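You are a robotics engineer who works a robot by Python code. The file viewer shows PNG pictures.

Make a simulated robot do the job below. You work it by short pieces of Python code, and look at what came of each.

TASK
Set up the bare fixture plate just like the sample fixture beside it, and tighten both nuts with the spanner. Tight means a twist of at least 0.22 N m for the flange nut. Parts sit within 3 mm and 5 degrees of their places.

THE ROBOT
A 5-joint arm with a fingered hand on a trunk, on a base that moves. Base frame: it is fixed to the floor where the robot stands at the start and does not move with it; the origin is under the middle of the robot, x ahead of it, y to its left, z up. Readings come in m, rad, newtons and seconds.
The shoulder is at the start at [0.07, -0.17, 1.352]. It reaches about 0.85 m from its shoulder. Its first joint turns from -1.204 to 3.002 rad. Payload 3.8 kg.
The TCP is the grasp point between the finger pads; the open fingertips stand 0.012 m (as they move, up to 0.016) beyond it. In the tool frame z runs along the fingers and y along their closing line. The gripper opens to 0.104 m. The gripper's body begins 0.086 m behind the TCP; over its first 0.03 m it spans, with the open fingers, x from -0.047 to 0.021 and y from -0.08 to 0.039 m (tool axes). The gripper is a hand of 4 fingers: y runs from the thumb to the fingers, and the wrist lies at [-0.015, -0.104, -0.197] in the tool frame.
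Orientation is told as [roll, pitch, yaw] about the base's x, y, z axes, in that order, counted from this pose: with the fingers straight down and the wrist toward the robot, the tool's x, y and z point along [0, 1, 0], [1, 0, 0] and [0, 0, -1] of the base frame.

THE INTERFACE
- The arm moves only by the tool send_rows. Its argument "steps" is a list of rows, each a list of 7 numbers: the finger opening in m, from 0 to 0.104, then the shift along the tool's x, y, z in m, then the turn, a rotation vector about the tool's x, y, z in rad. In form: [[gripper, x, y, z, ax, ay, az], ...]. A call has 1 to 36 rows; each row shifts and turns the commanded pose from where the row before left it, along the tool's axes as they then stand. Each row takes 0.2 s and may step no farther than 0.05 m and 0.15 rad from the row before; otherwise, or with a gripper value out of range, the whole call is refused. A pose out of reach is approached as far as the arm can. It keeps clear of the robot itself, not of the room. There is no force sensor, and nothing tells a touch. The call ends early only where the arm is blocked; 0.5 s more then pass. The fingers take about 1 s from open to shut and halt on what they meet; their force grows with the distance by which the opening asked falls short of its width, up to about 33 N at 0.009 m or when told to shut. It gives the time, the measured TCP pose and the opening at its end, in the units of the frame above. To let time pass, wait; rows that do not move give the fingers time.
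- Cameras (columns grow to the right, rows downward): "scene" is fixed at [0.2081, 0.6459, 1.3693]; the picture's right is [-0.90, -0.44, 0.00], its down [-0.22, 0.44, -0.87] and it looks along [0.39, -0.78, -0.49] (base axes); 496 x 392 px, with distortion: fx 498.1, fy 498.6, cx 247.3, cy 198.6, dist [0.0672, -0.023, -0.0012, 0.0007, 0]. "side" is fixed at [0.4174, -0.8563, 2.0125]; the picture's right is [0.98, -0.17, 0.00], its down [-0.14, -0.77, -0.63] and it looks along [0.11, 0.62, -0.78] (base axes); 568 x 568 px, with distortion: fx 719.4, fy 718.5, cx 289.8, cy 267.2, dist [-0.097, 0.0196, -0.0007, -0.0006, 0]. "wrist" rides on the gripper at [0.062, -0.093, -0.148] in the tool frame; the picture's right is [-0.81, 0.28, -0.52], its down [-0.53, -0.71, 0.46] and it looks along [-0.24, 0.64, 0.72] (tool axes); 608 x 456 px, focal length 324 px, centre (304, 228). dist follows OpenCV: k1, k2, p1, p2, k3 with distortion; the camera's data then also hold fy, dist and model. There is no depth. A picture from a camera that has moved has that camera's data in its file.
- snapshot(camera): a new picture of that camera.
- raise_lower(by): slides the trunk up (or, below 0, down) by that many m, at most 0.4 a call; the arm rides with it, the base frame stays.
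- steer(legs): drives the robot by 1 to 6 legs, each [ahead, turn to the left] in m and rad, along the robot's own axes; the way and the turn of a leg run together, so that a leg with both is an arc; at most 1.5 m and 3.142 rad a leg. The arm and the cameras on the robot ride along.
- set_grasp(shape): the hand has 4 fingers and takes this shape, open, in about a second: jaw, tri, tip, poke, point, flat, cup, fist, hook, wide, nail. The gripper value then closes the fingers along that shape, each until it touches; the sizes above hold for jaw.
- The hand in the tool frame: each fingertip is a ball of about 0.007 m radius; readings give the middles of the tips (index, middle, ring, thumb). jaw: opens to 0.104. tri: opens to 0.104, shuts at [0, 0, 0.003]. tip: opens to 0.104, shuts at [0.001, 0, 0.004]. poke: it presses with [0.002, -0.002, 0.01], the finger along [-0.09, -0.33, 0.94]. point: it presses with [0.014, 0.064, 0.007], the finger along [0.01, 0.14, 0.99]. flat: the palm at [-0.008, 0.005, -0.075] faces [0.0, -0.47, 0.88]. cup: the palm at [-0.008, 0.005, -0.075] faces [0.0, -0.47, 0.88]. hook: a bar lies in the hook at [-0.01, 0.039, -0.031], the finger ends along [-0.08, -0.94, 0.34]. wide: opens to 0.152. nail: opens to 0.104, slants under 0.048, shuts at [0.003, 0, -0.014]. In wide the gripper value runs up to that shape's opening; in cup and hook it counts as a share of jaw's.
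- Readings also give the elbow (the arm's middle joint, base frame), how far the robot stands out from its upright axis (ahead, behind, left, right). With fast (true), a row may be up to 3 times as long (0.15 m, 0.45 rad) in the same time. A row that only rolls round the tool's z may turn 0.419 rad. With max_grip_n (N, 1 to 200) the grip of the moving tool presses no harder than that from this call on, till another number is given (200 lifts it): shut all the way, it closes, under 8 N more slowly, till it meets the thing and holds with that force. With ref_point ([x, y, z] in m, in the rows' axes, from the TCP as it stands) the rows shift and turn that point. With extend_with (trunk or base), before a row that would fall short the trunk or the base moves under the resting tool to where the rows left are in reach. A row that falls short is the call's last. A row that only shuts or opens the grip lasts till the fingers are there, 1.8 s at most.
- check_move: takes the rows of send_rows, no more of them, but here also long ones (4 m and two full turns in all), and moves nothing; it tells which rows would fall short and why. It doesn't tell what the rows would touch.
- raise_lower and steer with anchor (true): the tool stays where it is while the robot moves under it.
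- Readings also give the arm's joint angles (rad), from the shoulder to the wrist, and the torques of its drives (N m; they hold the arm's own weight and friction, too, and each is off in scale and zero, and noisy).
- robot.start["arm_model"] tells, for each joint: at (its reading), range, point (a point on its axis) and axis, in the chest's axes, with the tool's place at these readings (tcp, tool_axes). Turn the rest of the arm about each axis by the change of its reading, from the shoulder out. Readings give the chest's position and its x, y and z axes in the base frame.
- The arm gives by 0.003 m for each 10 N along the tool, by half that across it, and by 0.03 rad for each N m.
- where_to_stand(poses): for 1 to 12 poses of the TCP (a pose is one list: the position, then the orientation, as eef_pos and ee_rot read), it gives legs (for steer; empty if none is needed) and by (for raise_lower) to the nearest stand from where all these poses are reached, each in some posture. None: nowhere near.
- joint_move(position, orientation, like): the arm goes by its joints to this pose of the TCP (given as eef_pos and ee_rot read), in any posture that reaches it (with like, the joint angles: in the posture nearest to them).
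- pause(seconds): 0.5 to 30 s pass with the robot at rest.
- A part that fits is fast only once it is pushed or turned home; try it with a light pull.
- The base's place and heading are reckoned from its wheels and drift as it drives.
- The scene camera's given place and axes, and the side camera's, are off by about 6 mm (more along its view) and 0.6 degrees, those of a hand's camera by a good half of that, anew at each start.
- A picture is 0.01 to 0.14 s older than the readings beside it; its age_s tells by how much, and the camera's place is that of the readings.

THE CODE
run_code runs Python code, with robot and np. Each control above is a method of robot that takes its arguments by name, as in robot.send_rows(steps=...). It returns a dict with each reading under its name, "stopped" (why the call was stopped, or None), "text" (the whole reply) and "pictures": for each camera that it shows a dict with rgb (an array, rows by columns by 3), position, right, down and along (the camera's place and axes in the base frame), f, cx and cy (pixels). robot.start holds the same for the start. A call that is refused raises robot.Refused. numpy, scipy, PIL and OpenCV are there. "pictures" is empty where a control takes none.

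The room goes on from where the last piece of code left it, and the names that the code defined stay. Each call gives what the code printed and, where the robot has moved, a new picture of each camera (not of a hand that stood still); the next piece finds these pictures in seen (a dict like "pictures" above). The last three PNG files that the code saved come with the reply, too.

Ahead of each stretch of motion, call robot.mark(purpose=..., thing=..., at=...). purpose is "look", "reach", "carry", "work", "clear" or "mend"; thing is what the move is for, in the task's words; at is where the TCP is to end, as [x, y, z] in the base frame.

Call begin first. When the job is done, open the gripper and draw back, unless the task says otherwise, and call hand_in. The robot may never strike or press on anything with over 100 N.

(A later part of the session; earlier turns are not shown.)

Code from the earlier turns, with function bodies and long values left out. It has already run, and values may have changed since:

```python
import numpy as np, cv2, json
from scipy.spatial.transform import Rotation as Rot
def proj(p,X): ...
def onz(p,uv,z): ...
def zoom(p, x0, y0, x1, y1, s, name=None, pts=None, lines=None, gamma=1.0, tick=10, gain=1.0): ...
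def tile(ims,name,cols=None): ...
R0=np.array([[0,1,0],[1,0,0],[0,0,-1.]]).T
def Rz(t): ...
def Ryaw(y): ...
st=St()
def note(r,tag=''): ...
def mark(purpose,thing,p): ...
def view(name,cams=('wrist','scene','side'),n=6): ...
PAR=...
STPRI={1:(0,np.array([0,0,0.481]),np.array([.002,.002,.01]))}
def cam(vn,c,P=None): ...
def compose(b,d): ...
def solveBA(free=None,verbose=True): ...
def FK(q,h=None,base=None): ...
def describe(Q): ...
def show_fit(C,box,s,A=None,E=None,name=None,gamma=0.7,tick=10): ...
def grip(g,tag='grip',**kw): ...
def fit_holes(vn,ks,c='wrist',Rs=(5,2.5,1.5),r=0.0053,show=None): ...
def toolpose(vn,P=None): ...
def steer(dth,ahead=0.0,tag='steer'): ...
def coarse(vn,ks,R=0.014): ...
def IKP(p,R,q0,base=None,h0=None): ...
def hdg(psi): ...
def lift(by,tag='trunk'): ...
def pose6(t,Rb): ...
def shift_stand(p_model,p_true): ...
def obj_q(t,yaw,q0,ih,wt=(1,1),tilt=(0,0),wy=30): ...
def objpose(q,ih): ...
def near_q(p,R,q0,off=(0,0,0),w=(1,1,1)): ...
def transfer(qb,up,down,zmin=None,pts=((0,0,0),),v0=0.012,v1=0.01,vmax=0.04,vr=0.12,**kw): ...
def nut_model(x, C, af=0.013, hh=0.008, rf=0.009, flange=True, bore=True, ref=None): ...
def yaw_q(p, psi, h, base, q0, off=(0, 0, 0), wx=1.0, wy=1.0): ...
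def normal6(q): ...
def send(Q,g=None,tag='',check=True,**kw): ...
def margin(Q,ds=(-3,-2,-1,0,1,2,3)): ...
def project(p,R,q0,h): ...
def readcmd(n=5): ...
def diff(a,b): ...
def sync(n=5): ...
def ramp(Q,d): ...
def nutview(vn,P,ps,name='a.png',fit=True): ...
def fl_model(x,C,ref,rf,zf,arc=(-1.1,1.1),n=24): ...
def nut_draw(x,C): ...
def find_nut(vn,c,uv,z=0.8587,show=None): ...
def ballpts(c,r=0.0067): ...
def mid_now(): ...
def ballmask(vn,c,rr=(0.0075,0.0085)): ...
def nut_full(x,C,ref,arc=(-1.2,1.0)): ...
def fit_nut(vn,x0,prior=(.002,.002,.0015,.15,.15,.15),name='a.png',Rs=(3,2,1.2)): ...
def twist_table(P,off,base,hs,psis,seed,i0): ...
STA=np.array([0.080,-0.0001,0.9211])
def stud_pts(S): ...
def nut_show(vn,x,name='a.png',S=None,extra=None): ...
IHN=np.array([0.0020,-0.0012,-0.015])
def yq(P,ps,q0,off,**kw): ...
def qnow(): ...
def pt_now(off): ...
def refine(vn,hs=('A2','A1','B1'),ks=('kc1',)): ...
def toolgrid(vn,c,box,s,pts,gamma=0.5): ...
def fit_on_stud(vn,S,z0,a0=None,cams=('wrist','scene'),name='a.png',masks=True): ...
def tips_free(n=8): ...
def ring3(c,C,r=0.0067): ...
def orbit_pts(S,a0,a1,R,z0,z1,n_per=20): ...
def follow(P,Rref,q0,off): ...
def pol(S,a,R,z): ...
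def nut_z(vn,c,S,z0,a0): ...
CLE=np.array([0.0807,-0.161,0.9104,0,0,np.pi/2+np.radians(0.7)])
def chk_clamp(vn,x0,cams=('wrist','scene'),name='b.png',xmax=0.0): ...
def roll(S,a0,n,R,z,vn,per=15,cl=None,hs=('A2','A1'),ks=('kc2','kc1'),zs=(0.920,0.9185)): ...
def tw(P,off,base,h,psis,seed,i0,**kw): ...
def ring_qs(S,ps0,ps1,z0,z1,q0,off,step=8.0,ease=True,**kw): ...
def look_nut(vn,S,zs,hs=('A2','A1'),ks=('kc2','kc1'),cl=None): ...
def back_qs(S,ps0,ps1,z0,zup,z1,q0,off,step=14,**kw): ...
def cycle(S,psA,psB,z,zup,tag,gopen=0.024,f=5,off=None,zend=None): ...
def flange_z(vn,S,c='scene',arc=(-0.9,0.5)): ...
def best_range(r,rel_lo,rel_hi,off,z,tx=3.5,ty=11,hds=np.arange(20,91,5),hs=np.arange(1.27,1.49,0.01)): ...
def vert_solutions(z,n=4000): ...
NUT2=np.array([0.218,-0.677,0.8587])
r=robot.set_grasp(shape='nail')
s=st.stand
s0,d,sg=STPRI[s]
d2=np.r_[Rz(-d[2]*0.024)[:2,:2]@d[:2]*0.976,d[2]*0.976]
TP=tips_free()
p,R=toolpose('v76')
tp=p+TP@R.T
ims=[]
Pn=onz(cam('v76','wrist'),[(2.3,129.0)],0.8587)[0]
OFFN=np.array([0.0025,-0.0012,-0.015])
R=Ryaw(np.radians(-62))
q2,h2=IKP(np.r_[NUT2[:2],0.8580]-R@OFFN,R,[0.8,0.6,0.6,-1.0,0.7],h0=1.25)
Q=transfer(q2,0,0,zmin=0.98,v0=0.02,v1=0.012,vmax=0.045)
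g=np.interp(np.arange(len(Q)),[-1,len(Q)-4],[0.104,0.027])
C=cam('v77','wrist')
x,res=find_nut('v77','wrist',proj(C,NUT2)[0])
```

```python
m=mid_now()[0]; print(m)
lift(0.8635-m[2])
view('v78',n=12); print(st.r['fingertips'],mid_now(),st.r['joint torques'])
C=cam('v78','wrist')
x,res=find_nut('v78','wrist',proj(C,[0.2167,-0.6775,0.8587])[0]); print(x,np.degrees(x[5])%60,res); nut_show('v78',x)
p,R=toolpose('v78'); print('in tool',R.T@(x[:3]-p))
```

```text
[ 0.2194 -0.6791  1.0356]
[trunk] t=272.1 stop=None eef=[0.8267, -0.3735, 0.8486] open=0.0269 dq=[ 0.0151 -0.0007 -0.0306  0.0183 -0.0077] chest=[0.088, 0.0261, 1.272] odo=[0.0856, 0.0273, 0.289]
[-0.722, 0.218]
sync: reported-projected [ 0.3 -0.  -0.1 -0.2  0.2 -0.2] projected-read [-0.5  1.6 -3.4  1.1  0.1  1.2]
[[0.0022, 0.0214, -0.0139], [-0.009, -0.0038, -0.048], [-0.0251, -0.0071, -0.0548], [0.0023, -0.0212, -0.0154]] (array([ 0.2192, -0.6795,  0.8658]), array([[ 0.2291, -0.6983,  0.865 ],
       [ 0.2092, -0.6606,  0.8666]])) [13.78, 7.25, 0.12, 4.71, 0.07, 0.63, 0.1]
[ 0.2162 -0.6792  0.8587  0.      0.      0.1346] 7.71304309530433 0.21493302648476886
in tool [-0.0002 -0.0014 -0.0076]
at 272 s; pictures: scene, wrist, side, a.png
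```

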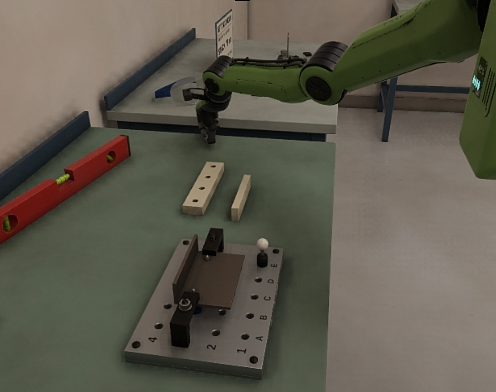

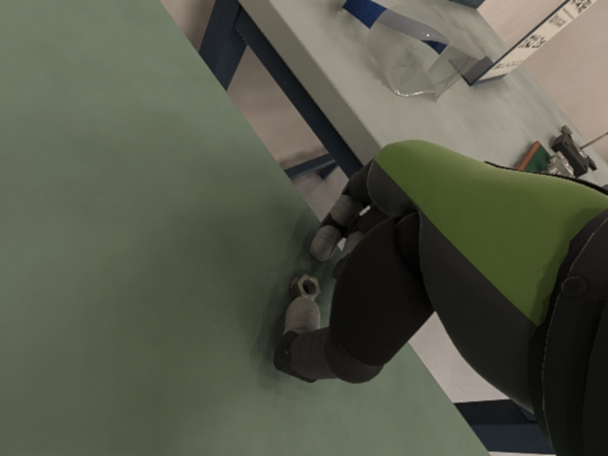

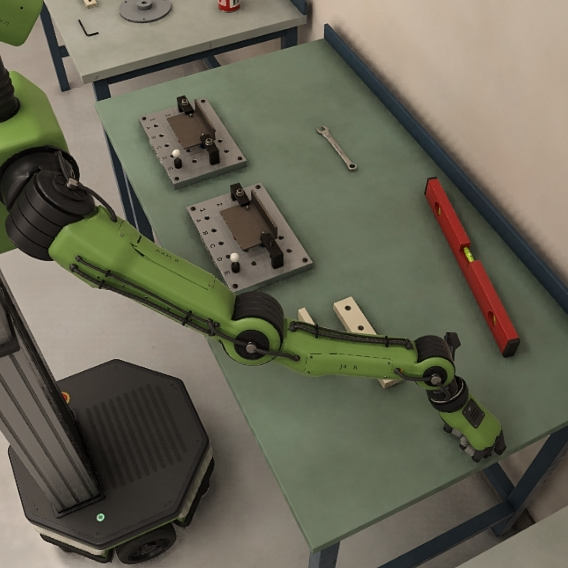

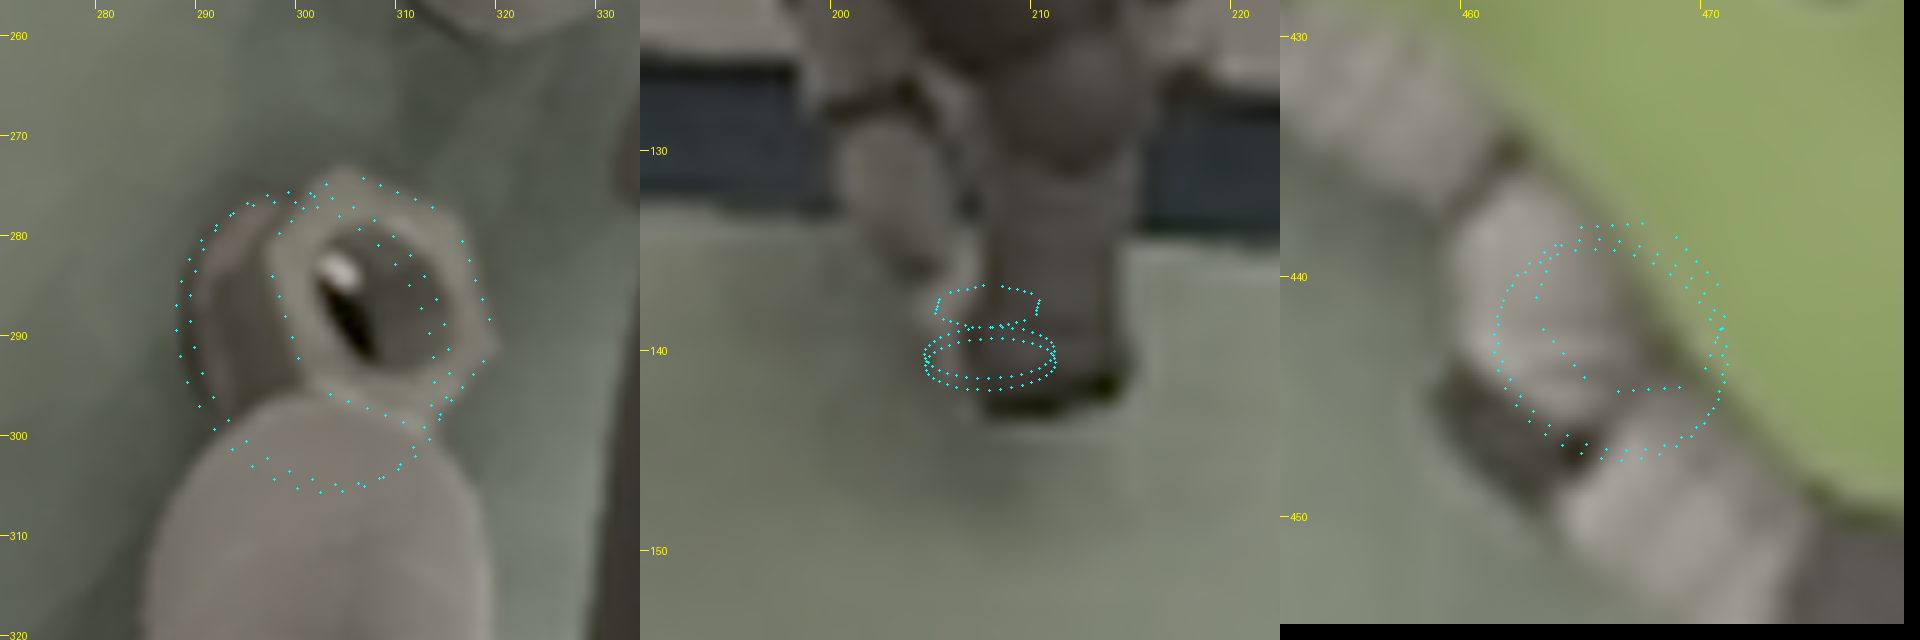

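```python
p,R=FK(st.q); m0=p+R@OFFN; d=np.array([-0.0026,0.0008,-0.006])
Q=[near_q(m0+d*np.array(s),Ryaw(np.radians(-61)),st.q,off=OFFN) for s in ([.7,.7,.4],[1,1,.8],[1,1,1])]
describe(Q); send(Q,tag='nails down')
view('v79',n=12); print(st.r['fingertips'],mid_now(),st.r['joint torques'])
C=cam('v79','wrist'); x,res=find_nut('v79','wrist',proj(C,x[:3])[0]); print(x,np.degrees(x[5])%60,res)
print('px now',proj(C,x[:3]),'px at first nut',proj(cam('v47','wrist'),[0.2142,-0.1935,0.8587]))
tile([zoom(cam(v,'wrist'),280,240,345,315,10,gamma=0.6) for v in ('v47','v79')],'a.png')
```

```text
[ 0.79  0.61  0.57 -0.95  0.72] [ 0.215 -0.678  0.845] yaw -61 tilt 0.3
[ 0.79  0.61  0.57 -0.94  0.72] [ 0.214 -0.678  0.843] yaw -61 tilt 0.3
[ 0.79  0.61  0.56 -0.94  0.72] [ 0.214 -0.678  0.842] yaw -61 tilt 0.3
[nails down] t=272.9 stop=None eef=[0.8254, -0.374, 0.8425] open=0.0273 dq=[ 0.0079  0.0025 -0.004  -0.0013 -0.004 ] chest=[0.0879, 0.026, 1.272] odo=[0.0855, 0.0273, 0.289]
   reached-planned mm [ 1.  -1.7  3.3]
[[0.0022, 0.0214, -0.0139], [-0.009, -0.0038, -0.048], [-0.0251, -0.0071, -0.0548], [0.0023, -0.0212, -0.0154]] (array([ 0.2171, -0.6787,  0.8597]), array([[ 0.2273, -0.6974,  0.859 ],
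       [ 0.2069, -0.66  ,  0.8604]])) [12.41, 6.15, -0.03, 4.44, 0.08, 0.35, 0.09]
[ 0.2163 -0.6788  0.8587  0.      0.      0.1227] 7.02940292724742 0.2486128853215314
px now [[312.6558 279.0439]] px at first nut [[313.2784 279.4317]]
at 273 s; pictures: scene, wrist, side, a.png
```

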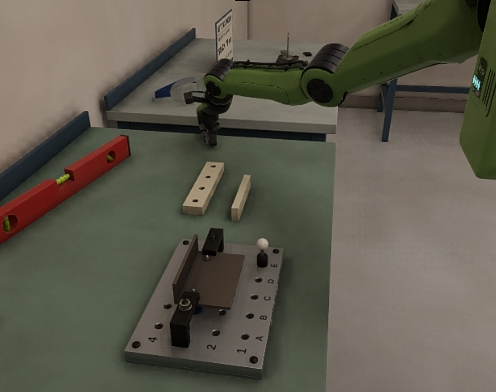

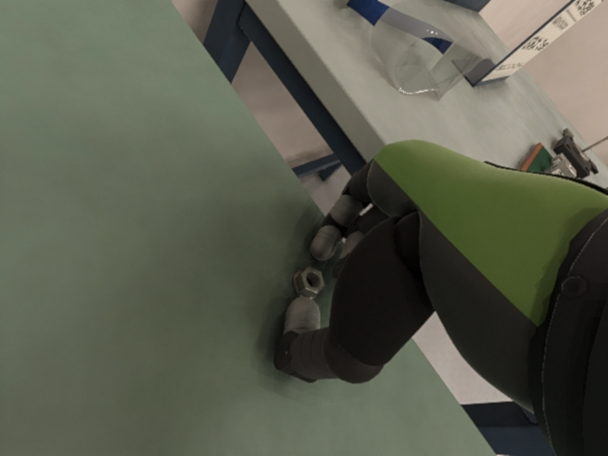

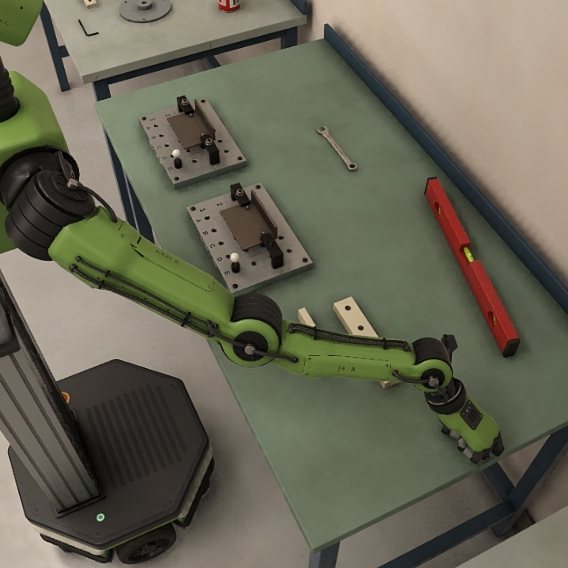

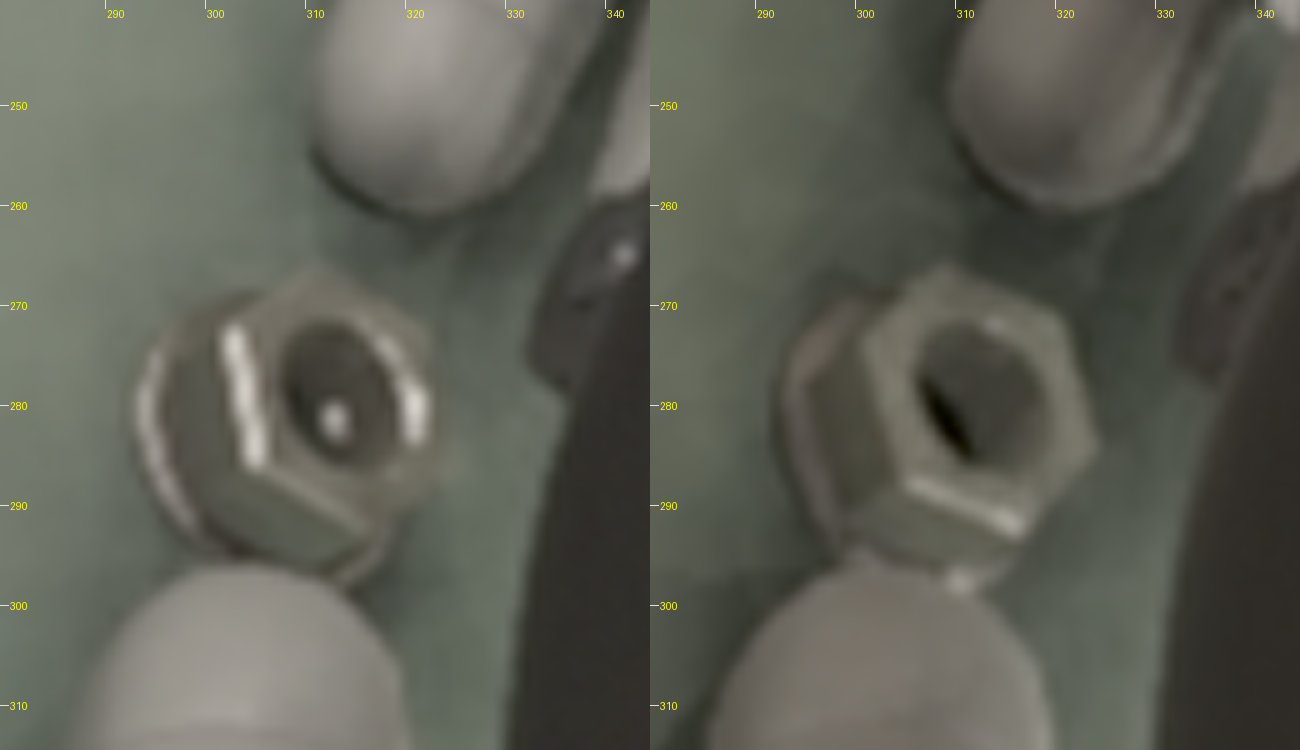

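```python
p,R=FK(st.q); m0=p+R@OFFN
Q=[near_q(m0+np.array([0,0,-0.002]),R,st.q,off=OFFN)]
send(Q,tag='nails down')
view('v80',n=12); print(st.r['fingertips'],mid_now(),st.r['joint torques'])
C=cam('v80','wrist'); x,res=find_nut('v80','wrist',(313,279)); print(x,np.degrees(x[5])%60,res,proj(C,x[:3]))
tile([zoom(cam(v,'wrist'),280,240,345,315,10,gamma=0.6) for v in ('v79','v80')],'a.png')
```

```text
[nails down] t=273.6 stop=None eef=[0.8257, -0.3736, 0.8422] open=0.0274 dq=[ 0.0047  0.0017  0.0034 -0.0049 -0.0029] chest=[0.0876, 0.0272, 1.2706] odo=[0.0855, 0.0273, 0.289]
   reached-planned mm [ 1.5 -0.8  2.2]
[[0.0022, 0.0214, -0.0139], [-0.009, -0.0038, -0.048], [-0.0251, -0.0071, -0.0548], [0.0023, -0.0212, -0.0154]] (array([ 0.2175, -0.6779,  0.8566]), array([[ 0.2278, -0.6965,  0.8559],
       [ 0.2073, -0.6592,  0.8573]])) [12.02, 5.74, -0.09, 3.34, 0.09, 0.03, 0.0]
[ 0.2166 -0.6759  0.8587  0.      0.      0.0977] 5.597956484556133 0.16496398728718786 [[313.6479 279.0765]]
at 274 s; pictures: scene, wrist, side, a.png
```

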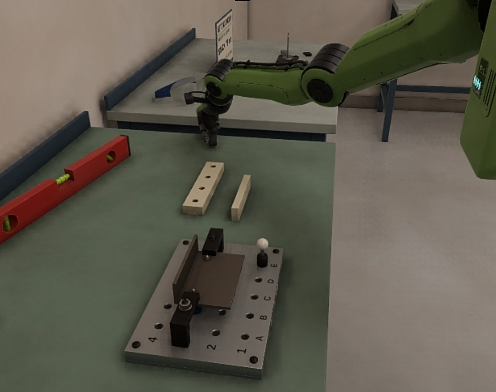

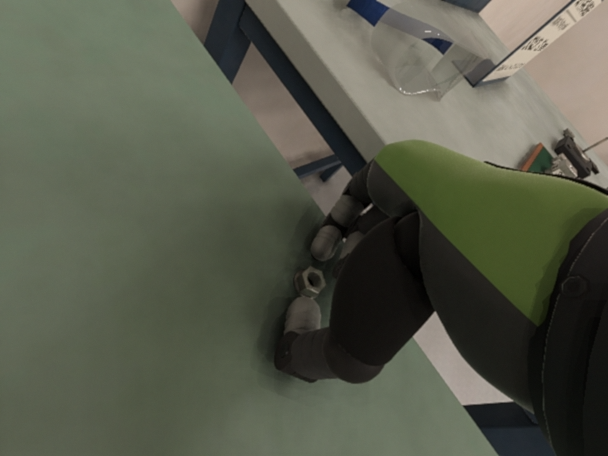

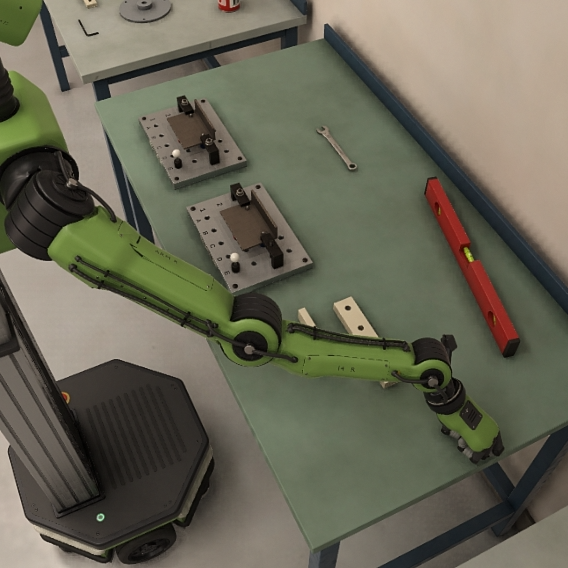

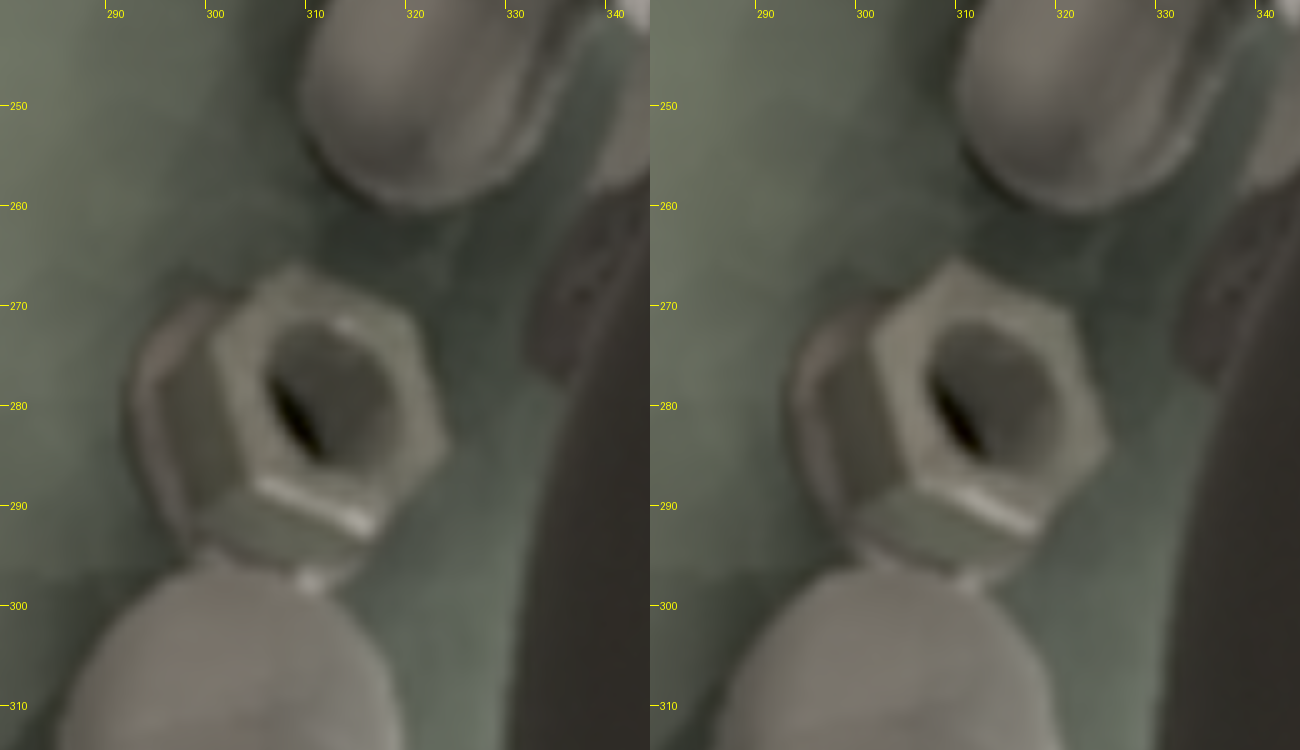

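```python
grip(0.0,'nail nut2',max_grip_n=5)
view('v81',cams=('wrist',),n=6)
STE=np.array([0.0802,-0.1601,0.9211])
mark('carry','second flange nut',np.r_[STE[:2],0.912])
p,R=FK(st.q); m0=p+R@OFFN
Q=[near_q(m0+np.array([0,0,d]),R,st.q,off=OFFN) for d in (0.005,0.012,0.018)]
describe(Q); send(Q,tag='lift nut2'); print(st.r['fingertips'],mid_now())
view('v82',n=12)
tile([zoom(cam(v,'wrist'),280,245,340,310,10,gamma=0.55) for v in ('v49','v81','v82')],'a.png')
```

```text
[nail nut2] t=274.3 stop=None eef=[0.8249, -0.3738, 0.8427] open=0.0171 dq=[ 0.0047  0.0017  0.0034 -0.0049 -0.0029] chest=[0.0877, 0.0273, 1.2706] odo=[0.0856, 0.0273, 0.289]
[[0.0031, 0.013, -0.0138], [-0.009, -0.0038, -0.048], [-0.0251, -0.0071, -0.0548], [0.0034, -0.0157, -0.0153]]
[ 0.79  0.61  0.58 -0.95  0.72] [ 0.214 -0.678  0.843] yaw -61 tilt 0.4
[ 0.78  0.61  0.62 -0.98  0.73] [ 0.214 -0.678  0.85 ] yaw -61 tilt 0.7
[ 0.77  0.62  0.65 -1.01  0.73] [ 0.214 -0.678  0.856] yaw -62 tilt 1.0
[lift nut2] t=275.4 stop=None eef=[0.8232, -0.3729, 0.8569] open=0.0109 dq=[-0.0009 -0.0001  0.0034 -0.0043  0.0031] chest=[0.0881, 0.0263, 1.2714] odo=[0.0855, 0.0273, 0.289]
   reached-planned mm [-0.1  0.4  1.1]
[[0.0037, 0.0118, -0.0131], [-0.0088, -0.0031, -0.0538], [-0.0251, -0.0072, -0.0614], [0.0035, -0.0156, -0.0157]] (array([ 0.2162, -0.6742,  0.8718]), array([[ 0.2228, -0.6863,  0.8705],
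       [ 0.2096, -0.6622,  0.873 ]]))
at 275 s; pictures: scene, wrist, side, a.png
```

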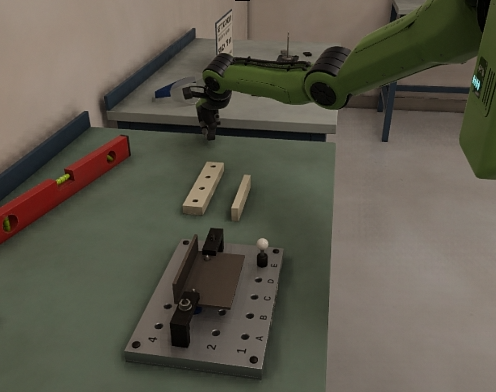

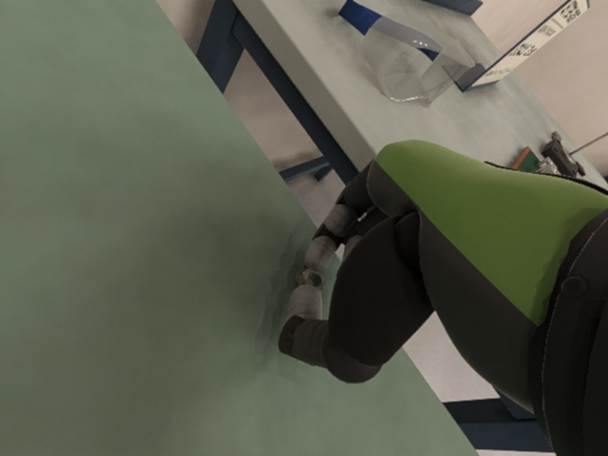

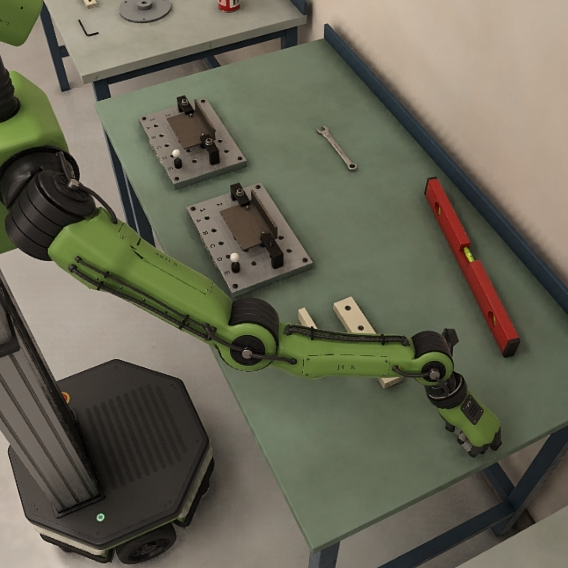

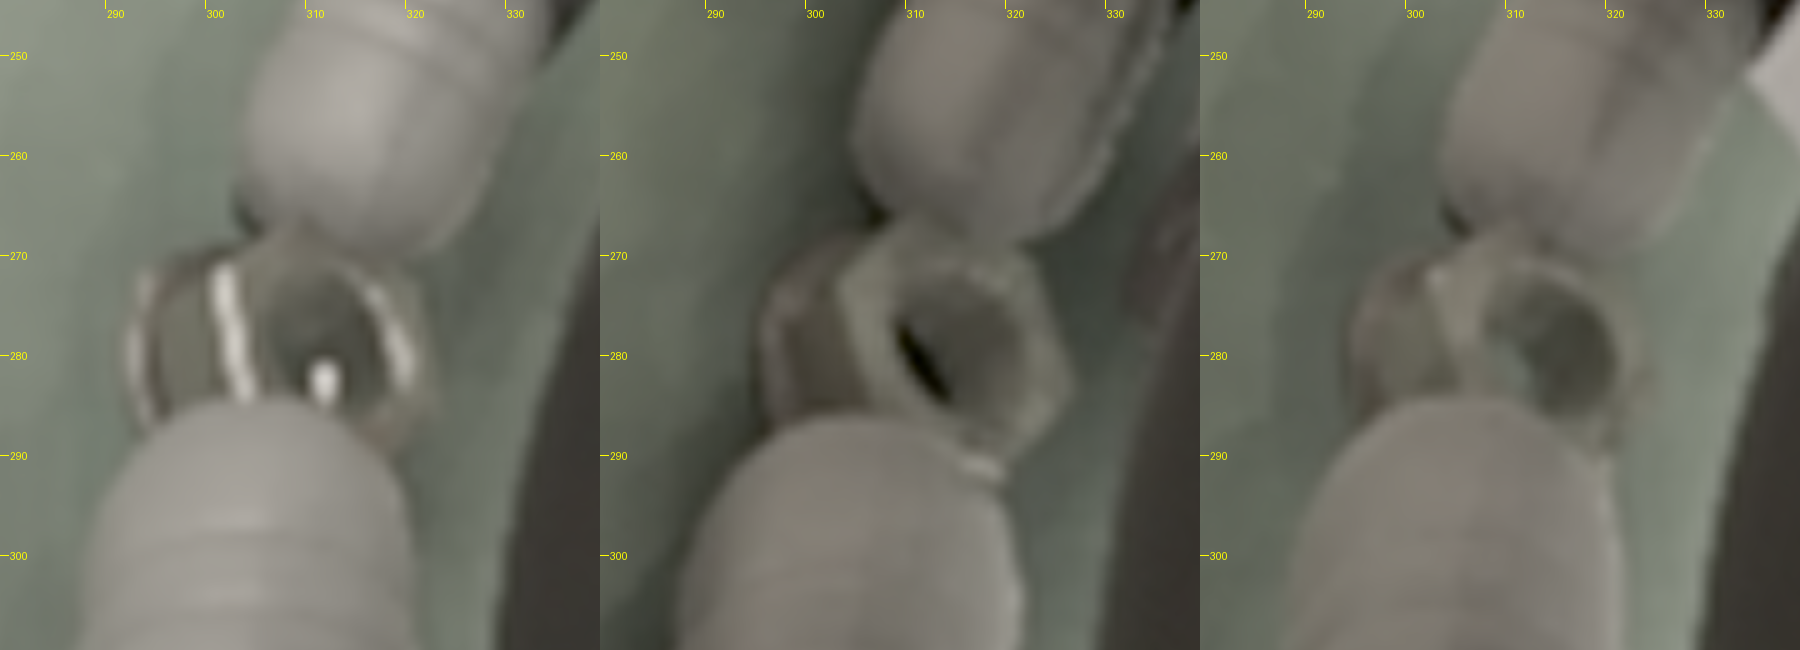

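```python
print(st.base,np.degrees(st.base[2]))
psis=np.arange(20,-101,-10); print('psi',psis); res=[]
for d in (0.06,0.09,0.12,0.15,0.18):
    for hd in np.arange(40,62,2.5):
        b=np.r_[st.base[:2]-d*hdg(st.base[2])[:2],np.radians(hd)]
        for h in np.arange(1.40,1.481,0.01):
            Qs,E=tw(np.r_[STE[:2],0.9235],IHN,b,h,psis,[-0.3,0.7,1.7,-1.5,1.8],6,wx=1,wy=1)
            k=(psis<=20)&(psis>=-90); T=np.hypot(*E.T); nn=max(np.linalg.norm(normal6(q)[:3]) for q in Qs[k])
            res.append((T[k].max(),d,hd,round(h,2),T.round(0).astype(int),round(nn,1),np.abs(Qs[k]).max(0).round(2),Qs[k,1].min().round(2)))
for d in (0.06,0.09,0.12,0.15,0.18):
    for a in sorted([r_ for r_ in res if r_[1]==d],key=lambda a:a[0])[:2]: print(a)
```

```text
[-0.3773 -0.086   0.0028] 0.16311388487101575
psi [  20   10    0  -10  -20  -30  -40  -50  -60  -70  -80  -90 -100]
(np.float64(3.665216588217021), 0.06, np.float64(50.0), np.float64(1.47), array([1, 1, 2, 3, 3, 4, 4, 3, 2, 1, 1, 4, 7]), np.float64(2.0), array([0.69, 0.83, 1.8 , 1.92, 2.36]), np.float64(0.49))
(np.float64(3.7692940807296456), 0.06, np.float64(47.5), np.float64(1.45), array([  2,   1,   1,   2,   3,   3,   4,   4,   3,   2,   1,   2, 140]), np.float64(2.1), array([0.68, 0.85, 1.87, 1.98, 2.31]), np.float64(0.49))
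(np.float64(3.12114881304952), 0.09, np.float64(50.0), np.float64(1.48), array([3, 1, 0, 1, 2, 3, 3, 3, 2, 1, 1, 3, 6]), np.float64(1.9), array([0.6 , 0.8 , 1.68, 1.84, 2.32]), np.float64(0.5))
(np.float64(3.693897329007542), 0.09, np.float64(50.0), np.float64(1.47), array([3, 1, 0, 1, 1, 2, 2, 2, 1, 0, 1, 4, 7]), np.float64(2.0), array([0.63, 0.84, 1.72, 1.87, 2.32]), np.float64(0.51))
(np.float64(5.209765370488271), 0.12, np.float64(50.0), np.float64(1.44), array([5, 4, 4, 3, 2, 2, 1, 1, 2, 2, 3, 5, 8]), np.float64(2.1), array([0.65, 0.96, 1.75, 1.93, 2.27]), np.float64(0.56))
(np.float64(5.381606794579581), 0.12, np.float64(50.0), np.float64(1.45), array([5, 4, 3, 2, 2, 1, 1, 1, 1, 2, 3, 5, 7]), np.float64(2.0), array([0.62, 0.91, 1.71, 1.89, 2.27]), np.float64(0.55))
(np.float64(6.334341384646936), 0.15, np.float64(52.5), np.float64(1.46), array([6, 5, 4, 4, 3, 3, 3, 3, 3, 4, 5, 6, 8]), np.float64(2.0), array([0.59, 0.92, 1.59, 1.81, 2.26]), np.float64(0.58))
(np.float64(6.474002395645113), 0.15, np.float64(52.5), np.float64(1.47), array([6, 5, 4, 3, 3, 2, 2, 2, 2, 3, 4, 5, 7]), np.float64(2.0), array([0.55, 0.88, 1.55, 1.77, 2.26]), np.float64(0.57))
(np.float64(7.446592499960573), 0.18, np.float64(55.0), np.float64(1.47), array([7, 6, 6, 5, 5, 4, 4, 4, 5, 5, 6, 7, 8]), np.float64(2.3), array([0.54, 0.91, 1.46, 1.69, 2.22]), np.float64(0.61))
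(np.float64(7.60513055259182), 0.18, np.float64(55.0), np.float64(1.48), array([8, 6, 5, 4, 4, 4, 3, 3, 4, 4, 5, 6, 7]), np.float64(2.4), array([0.51, 0.87, 1.41, 1.64, 2.22]), np.float64(0.6))
at 275 s; pictures: none, as the robot has not moved
```

```python
lift(1.472-st.h)
bE=np.r_[st.base[:2]-0.075*hdg(st.base[2])[:2],np.radians(50)]
qE,t,e,ev=yaw_q(np.r_[STE[:2],0.975],np.radians(12),st.h,bE,[-0.65,0.83,1.78,-1.0,1.6],IHN); print(qE,np.degrees(t),e)
Q=transfer(qE,0,0,zmin=0.955,v0=0.015,v1=0.012,vmax=0.045); describe(Q[::2]); margin(Q)
send(Q,tag='draw in')
steer([[-0.075,0],[0,(np.radians(50)-st.base[2])/1.005]]); sync()
s=st.stand; s0,d,sg=STPRI[s]; d2=np.r_[d[:2]*0.976,d[2]*0.976]; STPRI[s]=(s0,d2,sg*2); PAR['S%d'%s]=compose(PAR['S%d'%s0],d2); st.base=PAR['S%d'%s].copy(); print(st.base,np.degrees(st.base[2]))
view('v83',n=10); print(st.r['fingertips'],mid_now()[0])
```

```text
[trunk] t=278.3 stop=None eef=[0.824, -0.3736, 1.0567] open=0.0109 dq=[-0.0019  0.0019  0.0204 -0.0193  0.0031] chest=[0.0879, 0.026, 1.4655] odo=[0.0855, 0.0273, 0.289]
[-0.922, 0.018]
sync: reported-projected [-1.   0.   0.3  1.1 -0.9  0.9] projected-read [ 0.2  0.1  1.6 -1.7  1.6  2.6]
[-0.7905  1.0593  1.9244 -0.7994  1.5683] 0.8577670226672389 3.503925334722847e-07
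[ 0.72  0.62  0.73 -1.05  0.75] [ 0.209 -0.676  1.052] yaw -61 tilt 1.9
[ 0.49  0.64  1.   -1.09  0.84] [ 0.176 -0.666  1.03 ] yaw -60 tilt 5.4
[ 0.24  0.68  1.26 -1.08  0.96] [ 0.134 -0.649  1.01 ] yaw -57 tilt 8.8
[-0.03  0.74  1.48 -1.04  1.1 ] [ 0.084 -0.627  0.993] yaw -53 tilt 10.7
[-0.29  0.83  1.67 -0.97  1.25] [ 0.028 -0.602  0.979] yaw -48 tilt 10.3
[-0.55  0.94  1.82 -0.89  1.41] [-0.031 -0.573  0.968] yaw -43 tilt 6.9
[-0.72  1.02  1.9  -0.82  1.53] [-0.074 -0.551  0.962] yaw -39 tilt 2.8
[-0.79  1.06  1.92 -0.8   1.57] [-0.091 -0.543  0.96 ] yaw -38 tilt 0.8
margin  -3:ok -2:ok -1:ok 0:ok 1:ok 2:ok 3:ok
[draw in] t=282.2 stop=None eef=[0.4903, -0.3297, 0.9599] open=0.0104 dq=[-0.0005 -0.0053  0.0006 -0.0016 -0.0043] chest=[0.0874, 0.0263, 1.4656] odo=[0.0855, 0.0273, 0.289]
   reached-planned mm [-1.6  0.9 -1. ]
odometry step [-0.0743 -0.0013  0.9077]
[steer] t=285.7 stop=None eef=[0.5451, 0.1037, 0.9599] open=0.0108 dq=[ 0.0015 -0.0073  0.0006 -0.0016 -0.0063] chest=[0.0166, 0.0037, 1.4659] odo=[0.0198, 0.0046, 1.2]
sync: reported-projected [ 0.2 -0.  -0.   0.2  0.4 -0. ] projected-read [ 0.1  0.9  0.9 -0.6  0.6 -0.2]
[-0.4499 -0.0876  0.8887] 50.92072247928687
[[0.0031, 0.0124, -0.0136], [-0.0089, -0.0041, -0.0541], [-0.0253, -0.0059, -0.0614], [0.0018, -0.0146, -0.0145]] [ 0.0818 -0.1524  0.9734]
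at 286 s; pictures: scene, wrist, side
```

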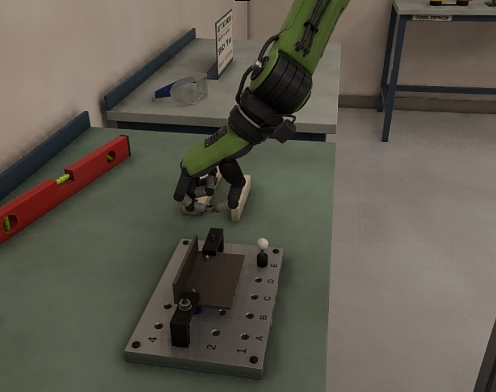

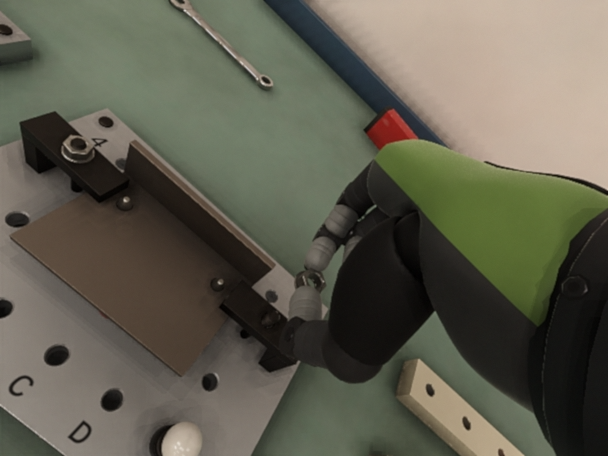

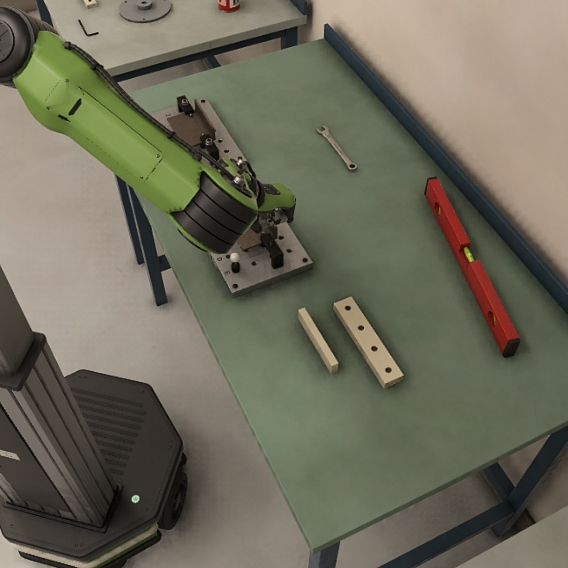

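```python
ks=['A2','C1','D1','E2']
coarse('v83',ks); print(fit_holes('v83',ks),fit_holes('v83',['kc2'],r=0.0055))
PAR.setdefault('Dv83',np.zeros(6)); solveBA(free=['S%d'%st.stand,'Dv83'],verbose=False)
print(fit_holes('v83',ks+['E4','A4'],Rs=(2,1.5)),fit_holes('v83',['kc2'],r=0.0055,Rs=(2,1.5))); solveBA(free=['S%d'%st.stand,'Dv83']); print(PAR['Dv83'],np.degrees(st.base[2]))
p,R=toolpose('v83'); x0=pose6(p+R@IHN,R@R0.T)
x=fit_nut('v83',x0,prior=(.002,.002,.0002,.08,.08,.15),Rs=(2,1.5,1.2))
print(nut_z('v83','wrist',STA,0.918,50)); chk_clamp('v83',CLE,cams=('wrist','scene'),xmax=0.04)
o=tw(np.r_[STE[:2],0.9235],IHN,st.base,st.h,psis,[-0.3,0.7,1.7,-1.5,1.8],6,wx=1,wy=1); print(psis,o[1].round(0).T)
```

```text
coarse (np.float32(82.293884), np.float64(-1.214306433183765e-17), np.float64(0.000999999999999987))
{'A2': (array([1.23, 0.21]), np.float64(5.45), np.float64(0.23), np.True_), 'C1': (array([0.92, 0.37]), np.float64(5.56), np.float64(0.21), np.True_), 'D1': (array([0.76, 0.44]), np.float64(5.53), np.float64(0.24), np.True_), 'E2': (array([0.49, 0.17]), np.float64(5.35), np.float64(0.23), np.True_)} {'kc2': (array([ 1.33, -0.41]), np.float64(5.47), np.float64(0.25), np.True_)}
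{'A2': (array([-0.03,  0.04]), np.float64(5.45), np.float64(0.22), np.True_), 'C1': (array([ 0.01, -0.01]), np.float64(5.56), np.float64(0.19), np.True_), 'D1': (array([0.04, 0.04]), np.float64(5.53), np.float64(0.24), np.True_), 'E2': (array([-0.04, -0.05]), np.float64(5.35), np.float64(0.23), np.True_), 'E4': (array([-0.21,  0.01]), np.float64(5.67), np.float64(0.33), np.False_), 'A4': (array([0.27, 0.46]), np.float64(5.34), np.float64(0.16), np.False_)} {'kc2': (array([-0.03, -0.07]), np.float64(5.47), np.float64(0.25), np.True_)}
chi2 0.9 19 {('v83', 'wrist'): 0.26}
mount [-0.0005  0.0003  0.0001  0.0008  0.0002  0.0001] qoff [-0.0009  0.0001  0.0009 -0.0004 -0.0001] hoff [0.0001] zp [0.8698] stand [-0.4507 -0.09    0.8911]
[-0.     -0.      0.0001  0.0003 -0.0004  0.0001] 51.058645260897656
nut [ 0.0812 -0.1546  0.9744 -0.1169 -0.0217  0.2847] [-6.7 -1.2 16.3] res 0.15 in tool [ 0.0014 -0.0012 -0.015 ] axis in tool [ 0.1214  0.0177 -0.9924]
(np.float64(0.9176), np.float64(51.1), np.float64(0.28))
v83 clamp [ 0.0802 -0.1603] yaw off 1.2 0.13 115
[  20   10    0  -10  -20  -30  -40  -50  -60  -70  -80  -90 -100] [[ 1. -0. -1. -2. -2. -2. -2. -2. -1.  0.  2.  4.  7.]
 [ 0. -0. -0. -0. -0.  0.  0.  0.  0. -0. -1. -2. -4.]]
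at 286 s; pictures: a.png, b.png
```

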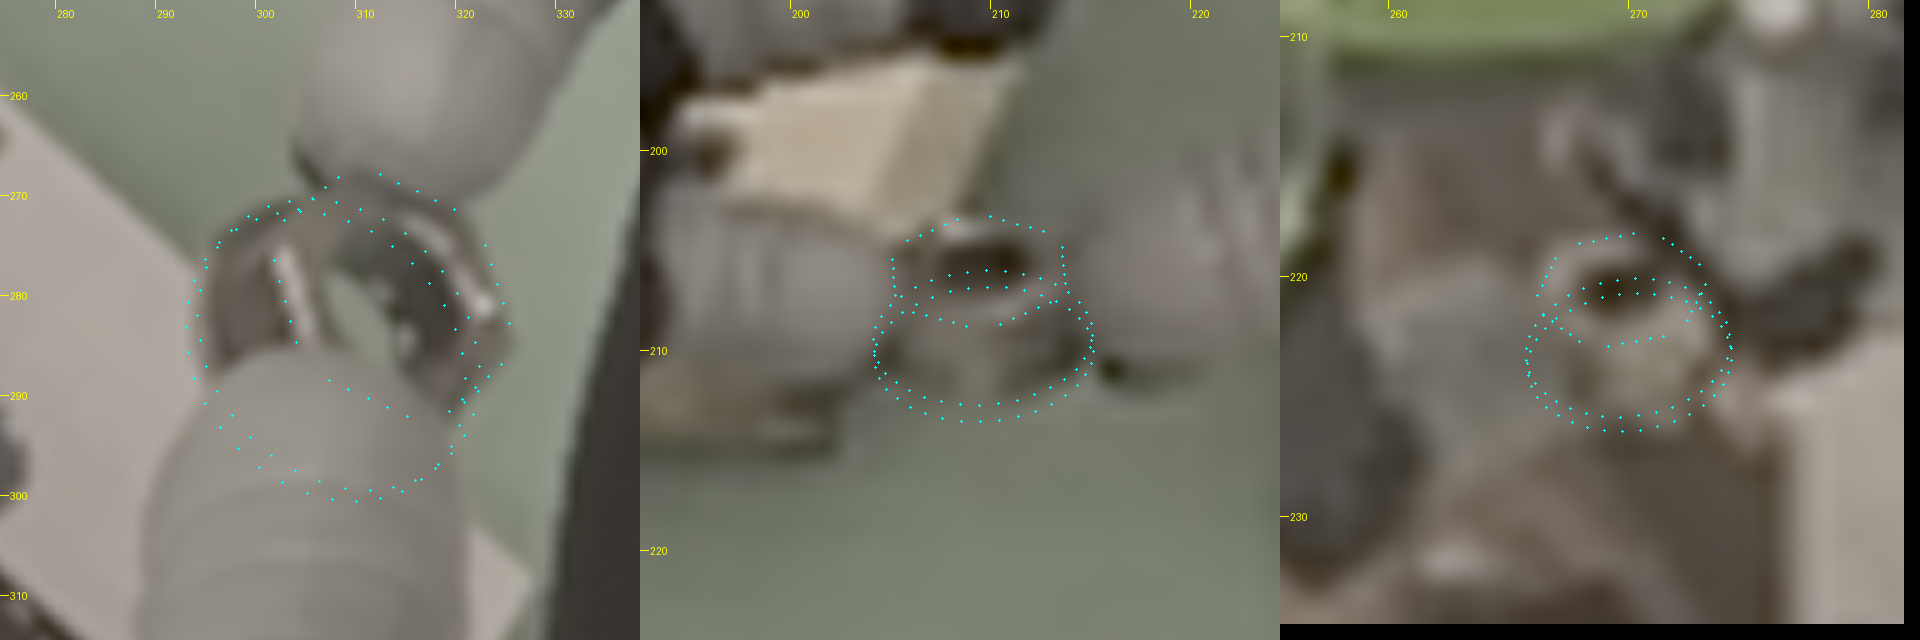

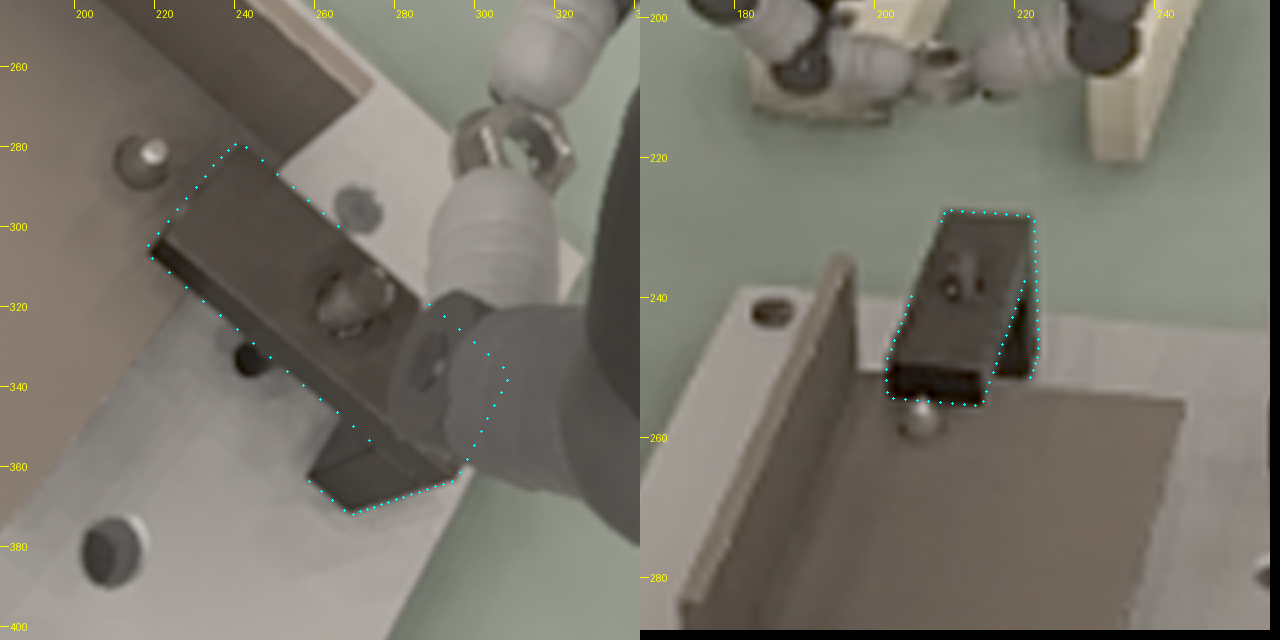

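```python
ax=np.array([0.10,0.015,-1.]); ax/=np.linalg.norm(ax)
NB=np.array([0.0014,-0.0012,-0.015])-0.008*ax
Rn=Rot.align_vectors([ax],[[0,0,-1.]])[0].as_matrix()@R0.T@np.eye(3)
ih=(NB,Rot.align_vectors([ax],[[0,0,-1.]])[0].as_matrix()@R0.T)
qh=obj_q(np.r_[STE[:2],0.9240],np.radians(10),st.q,ih); print(qh,objpose(qh,ih),np.degrees(objpose(qh,ih)[3:]))
p0=objpose(st.q,ih); print(p0)
Q=[];q=st.q
for s,z in ((0.3,0.959),(0.7,0.948),(1,0.937),(1,0.929),(1,0.9252),(1,0.9240)):
    q=obj_q(np.r_[p0[:2]+(STE[:2]-p0[:2])*s,z],p0[5]+(np.radians(10)-p0[5])*s,q,ih); Q.append(q)
describe(Q); margin(Q)
send(Q,tag='over E3')
view('v84',n=12); refine('v84',hs=('C1','D1','E2'),ks=('kc2',))
p,R=toolpose('v84'); print('bottom',p+R@NB,st.r['fingertips'])
x0=pose6(p+R@(NB+0.008*ax),R@ih[1]); nut_show('v84',x0,S=STE)
```

```text
[-0.7095  0.8922  1.7586 -0.636   1.4905] [ 0.0802 -0.1601  0.924  -0.003   0.0129  0.1745] [-0.1738  0.7416 10.0001]
[ 0.0807 -0.1547  0.9672 -0.0959 -0.0193  0.2268]
[-0.82  1.07  1.88 -0.68  1.65] [ 0.082 -0.156  0.952] yaw 12 tilt 5.4
[-0.78  1.    1.84 -0.67  1.6 ] [ 0.082 -0.158  0.941] yaw 11 tilt 5.5
[-0.75  0.95  1.81 -0.66  1.55] [ 0.081 -0.16   0.93 ] yaw 10 tilt 5.6
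[-0.72  0.91  1.78 -0.65  1.51] [ 0.081 -0.16   0.922] yaw 10 tilt 5.6
[-0.71  0.9   1.76 -0.64  1.5 ] [ 0.081 -0.16   0.918] yaw 10 tilt 5.7
[-0.71  0.89  1.76 -0.64  1.49] [ 0.081 -0.16   0.917] yaw 10 tilt 5.7
margin  -3:ok -2:ok -1:ok 0:ok 1:ok 2:ok 3:ok
[over E3] t=287.1 stop=None eef=[0.5467, 0.0968, 0.9161] open=0.0108 dq=[-0.0025  0.0018 -0.0066  0.006   0.0015] chest=[0.0165, 0.0041, 1.4659] odo=[0.0198, 0.0046, 1.198]
   reached-planned mm [ 0.5 -2.6 -1.1]
{'C1': ((-0.23, -1.37), True), 'D1': ((-0.19, -1.17), True), 'E2': ((-0.28, -1.07), True), 'kc2': ((-1.09, -2.06), False)}
D [ 0.0001  0.001   0.0004  0.0011  0.0004 -0.0008]
bottom [ 0.0808 -0.1617  0.9233] [[0.0031, 0.0124, -0.0136], [-0.0089, -0.0041, -0.0541], [-0.0253, -0.0059, -0.0614], [0.0018, -0.0146, -0.0145]]
at 287 s; pictures: scene, wrist, side, a.png
```

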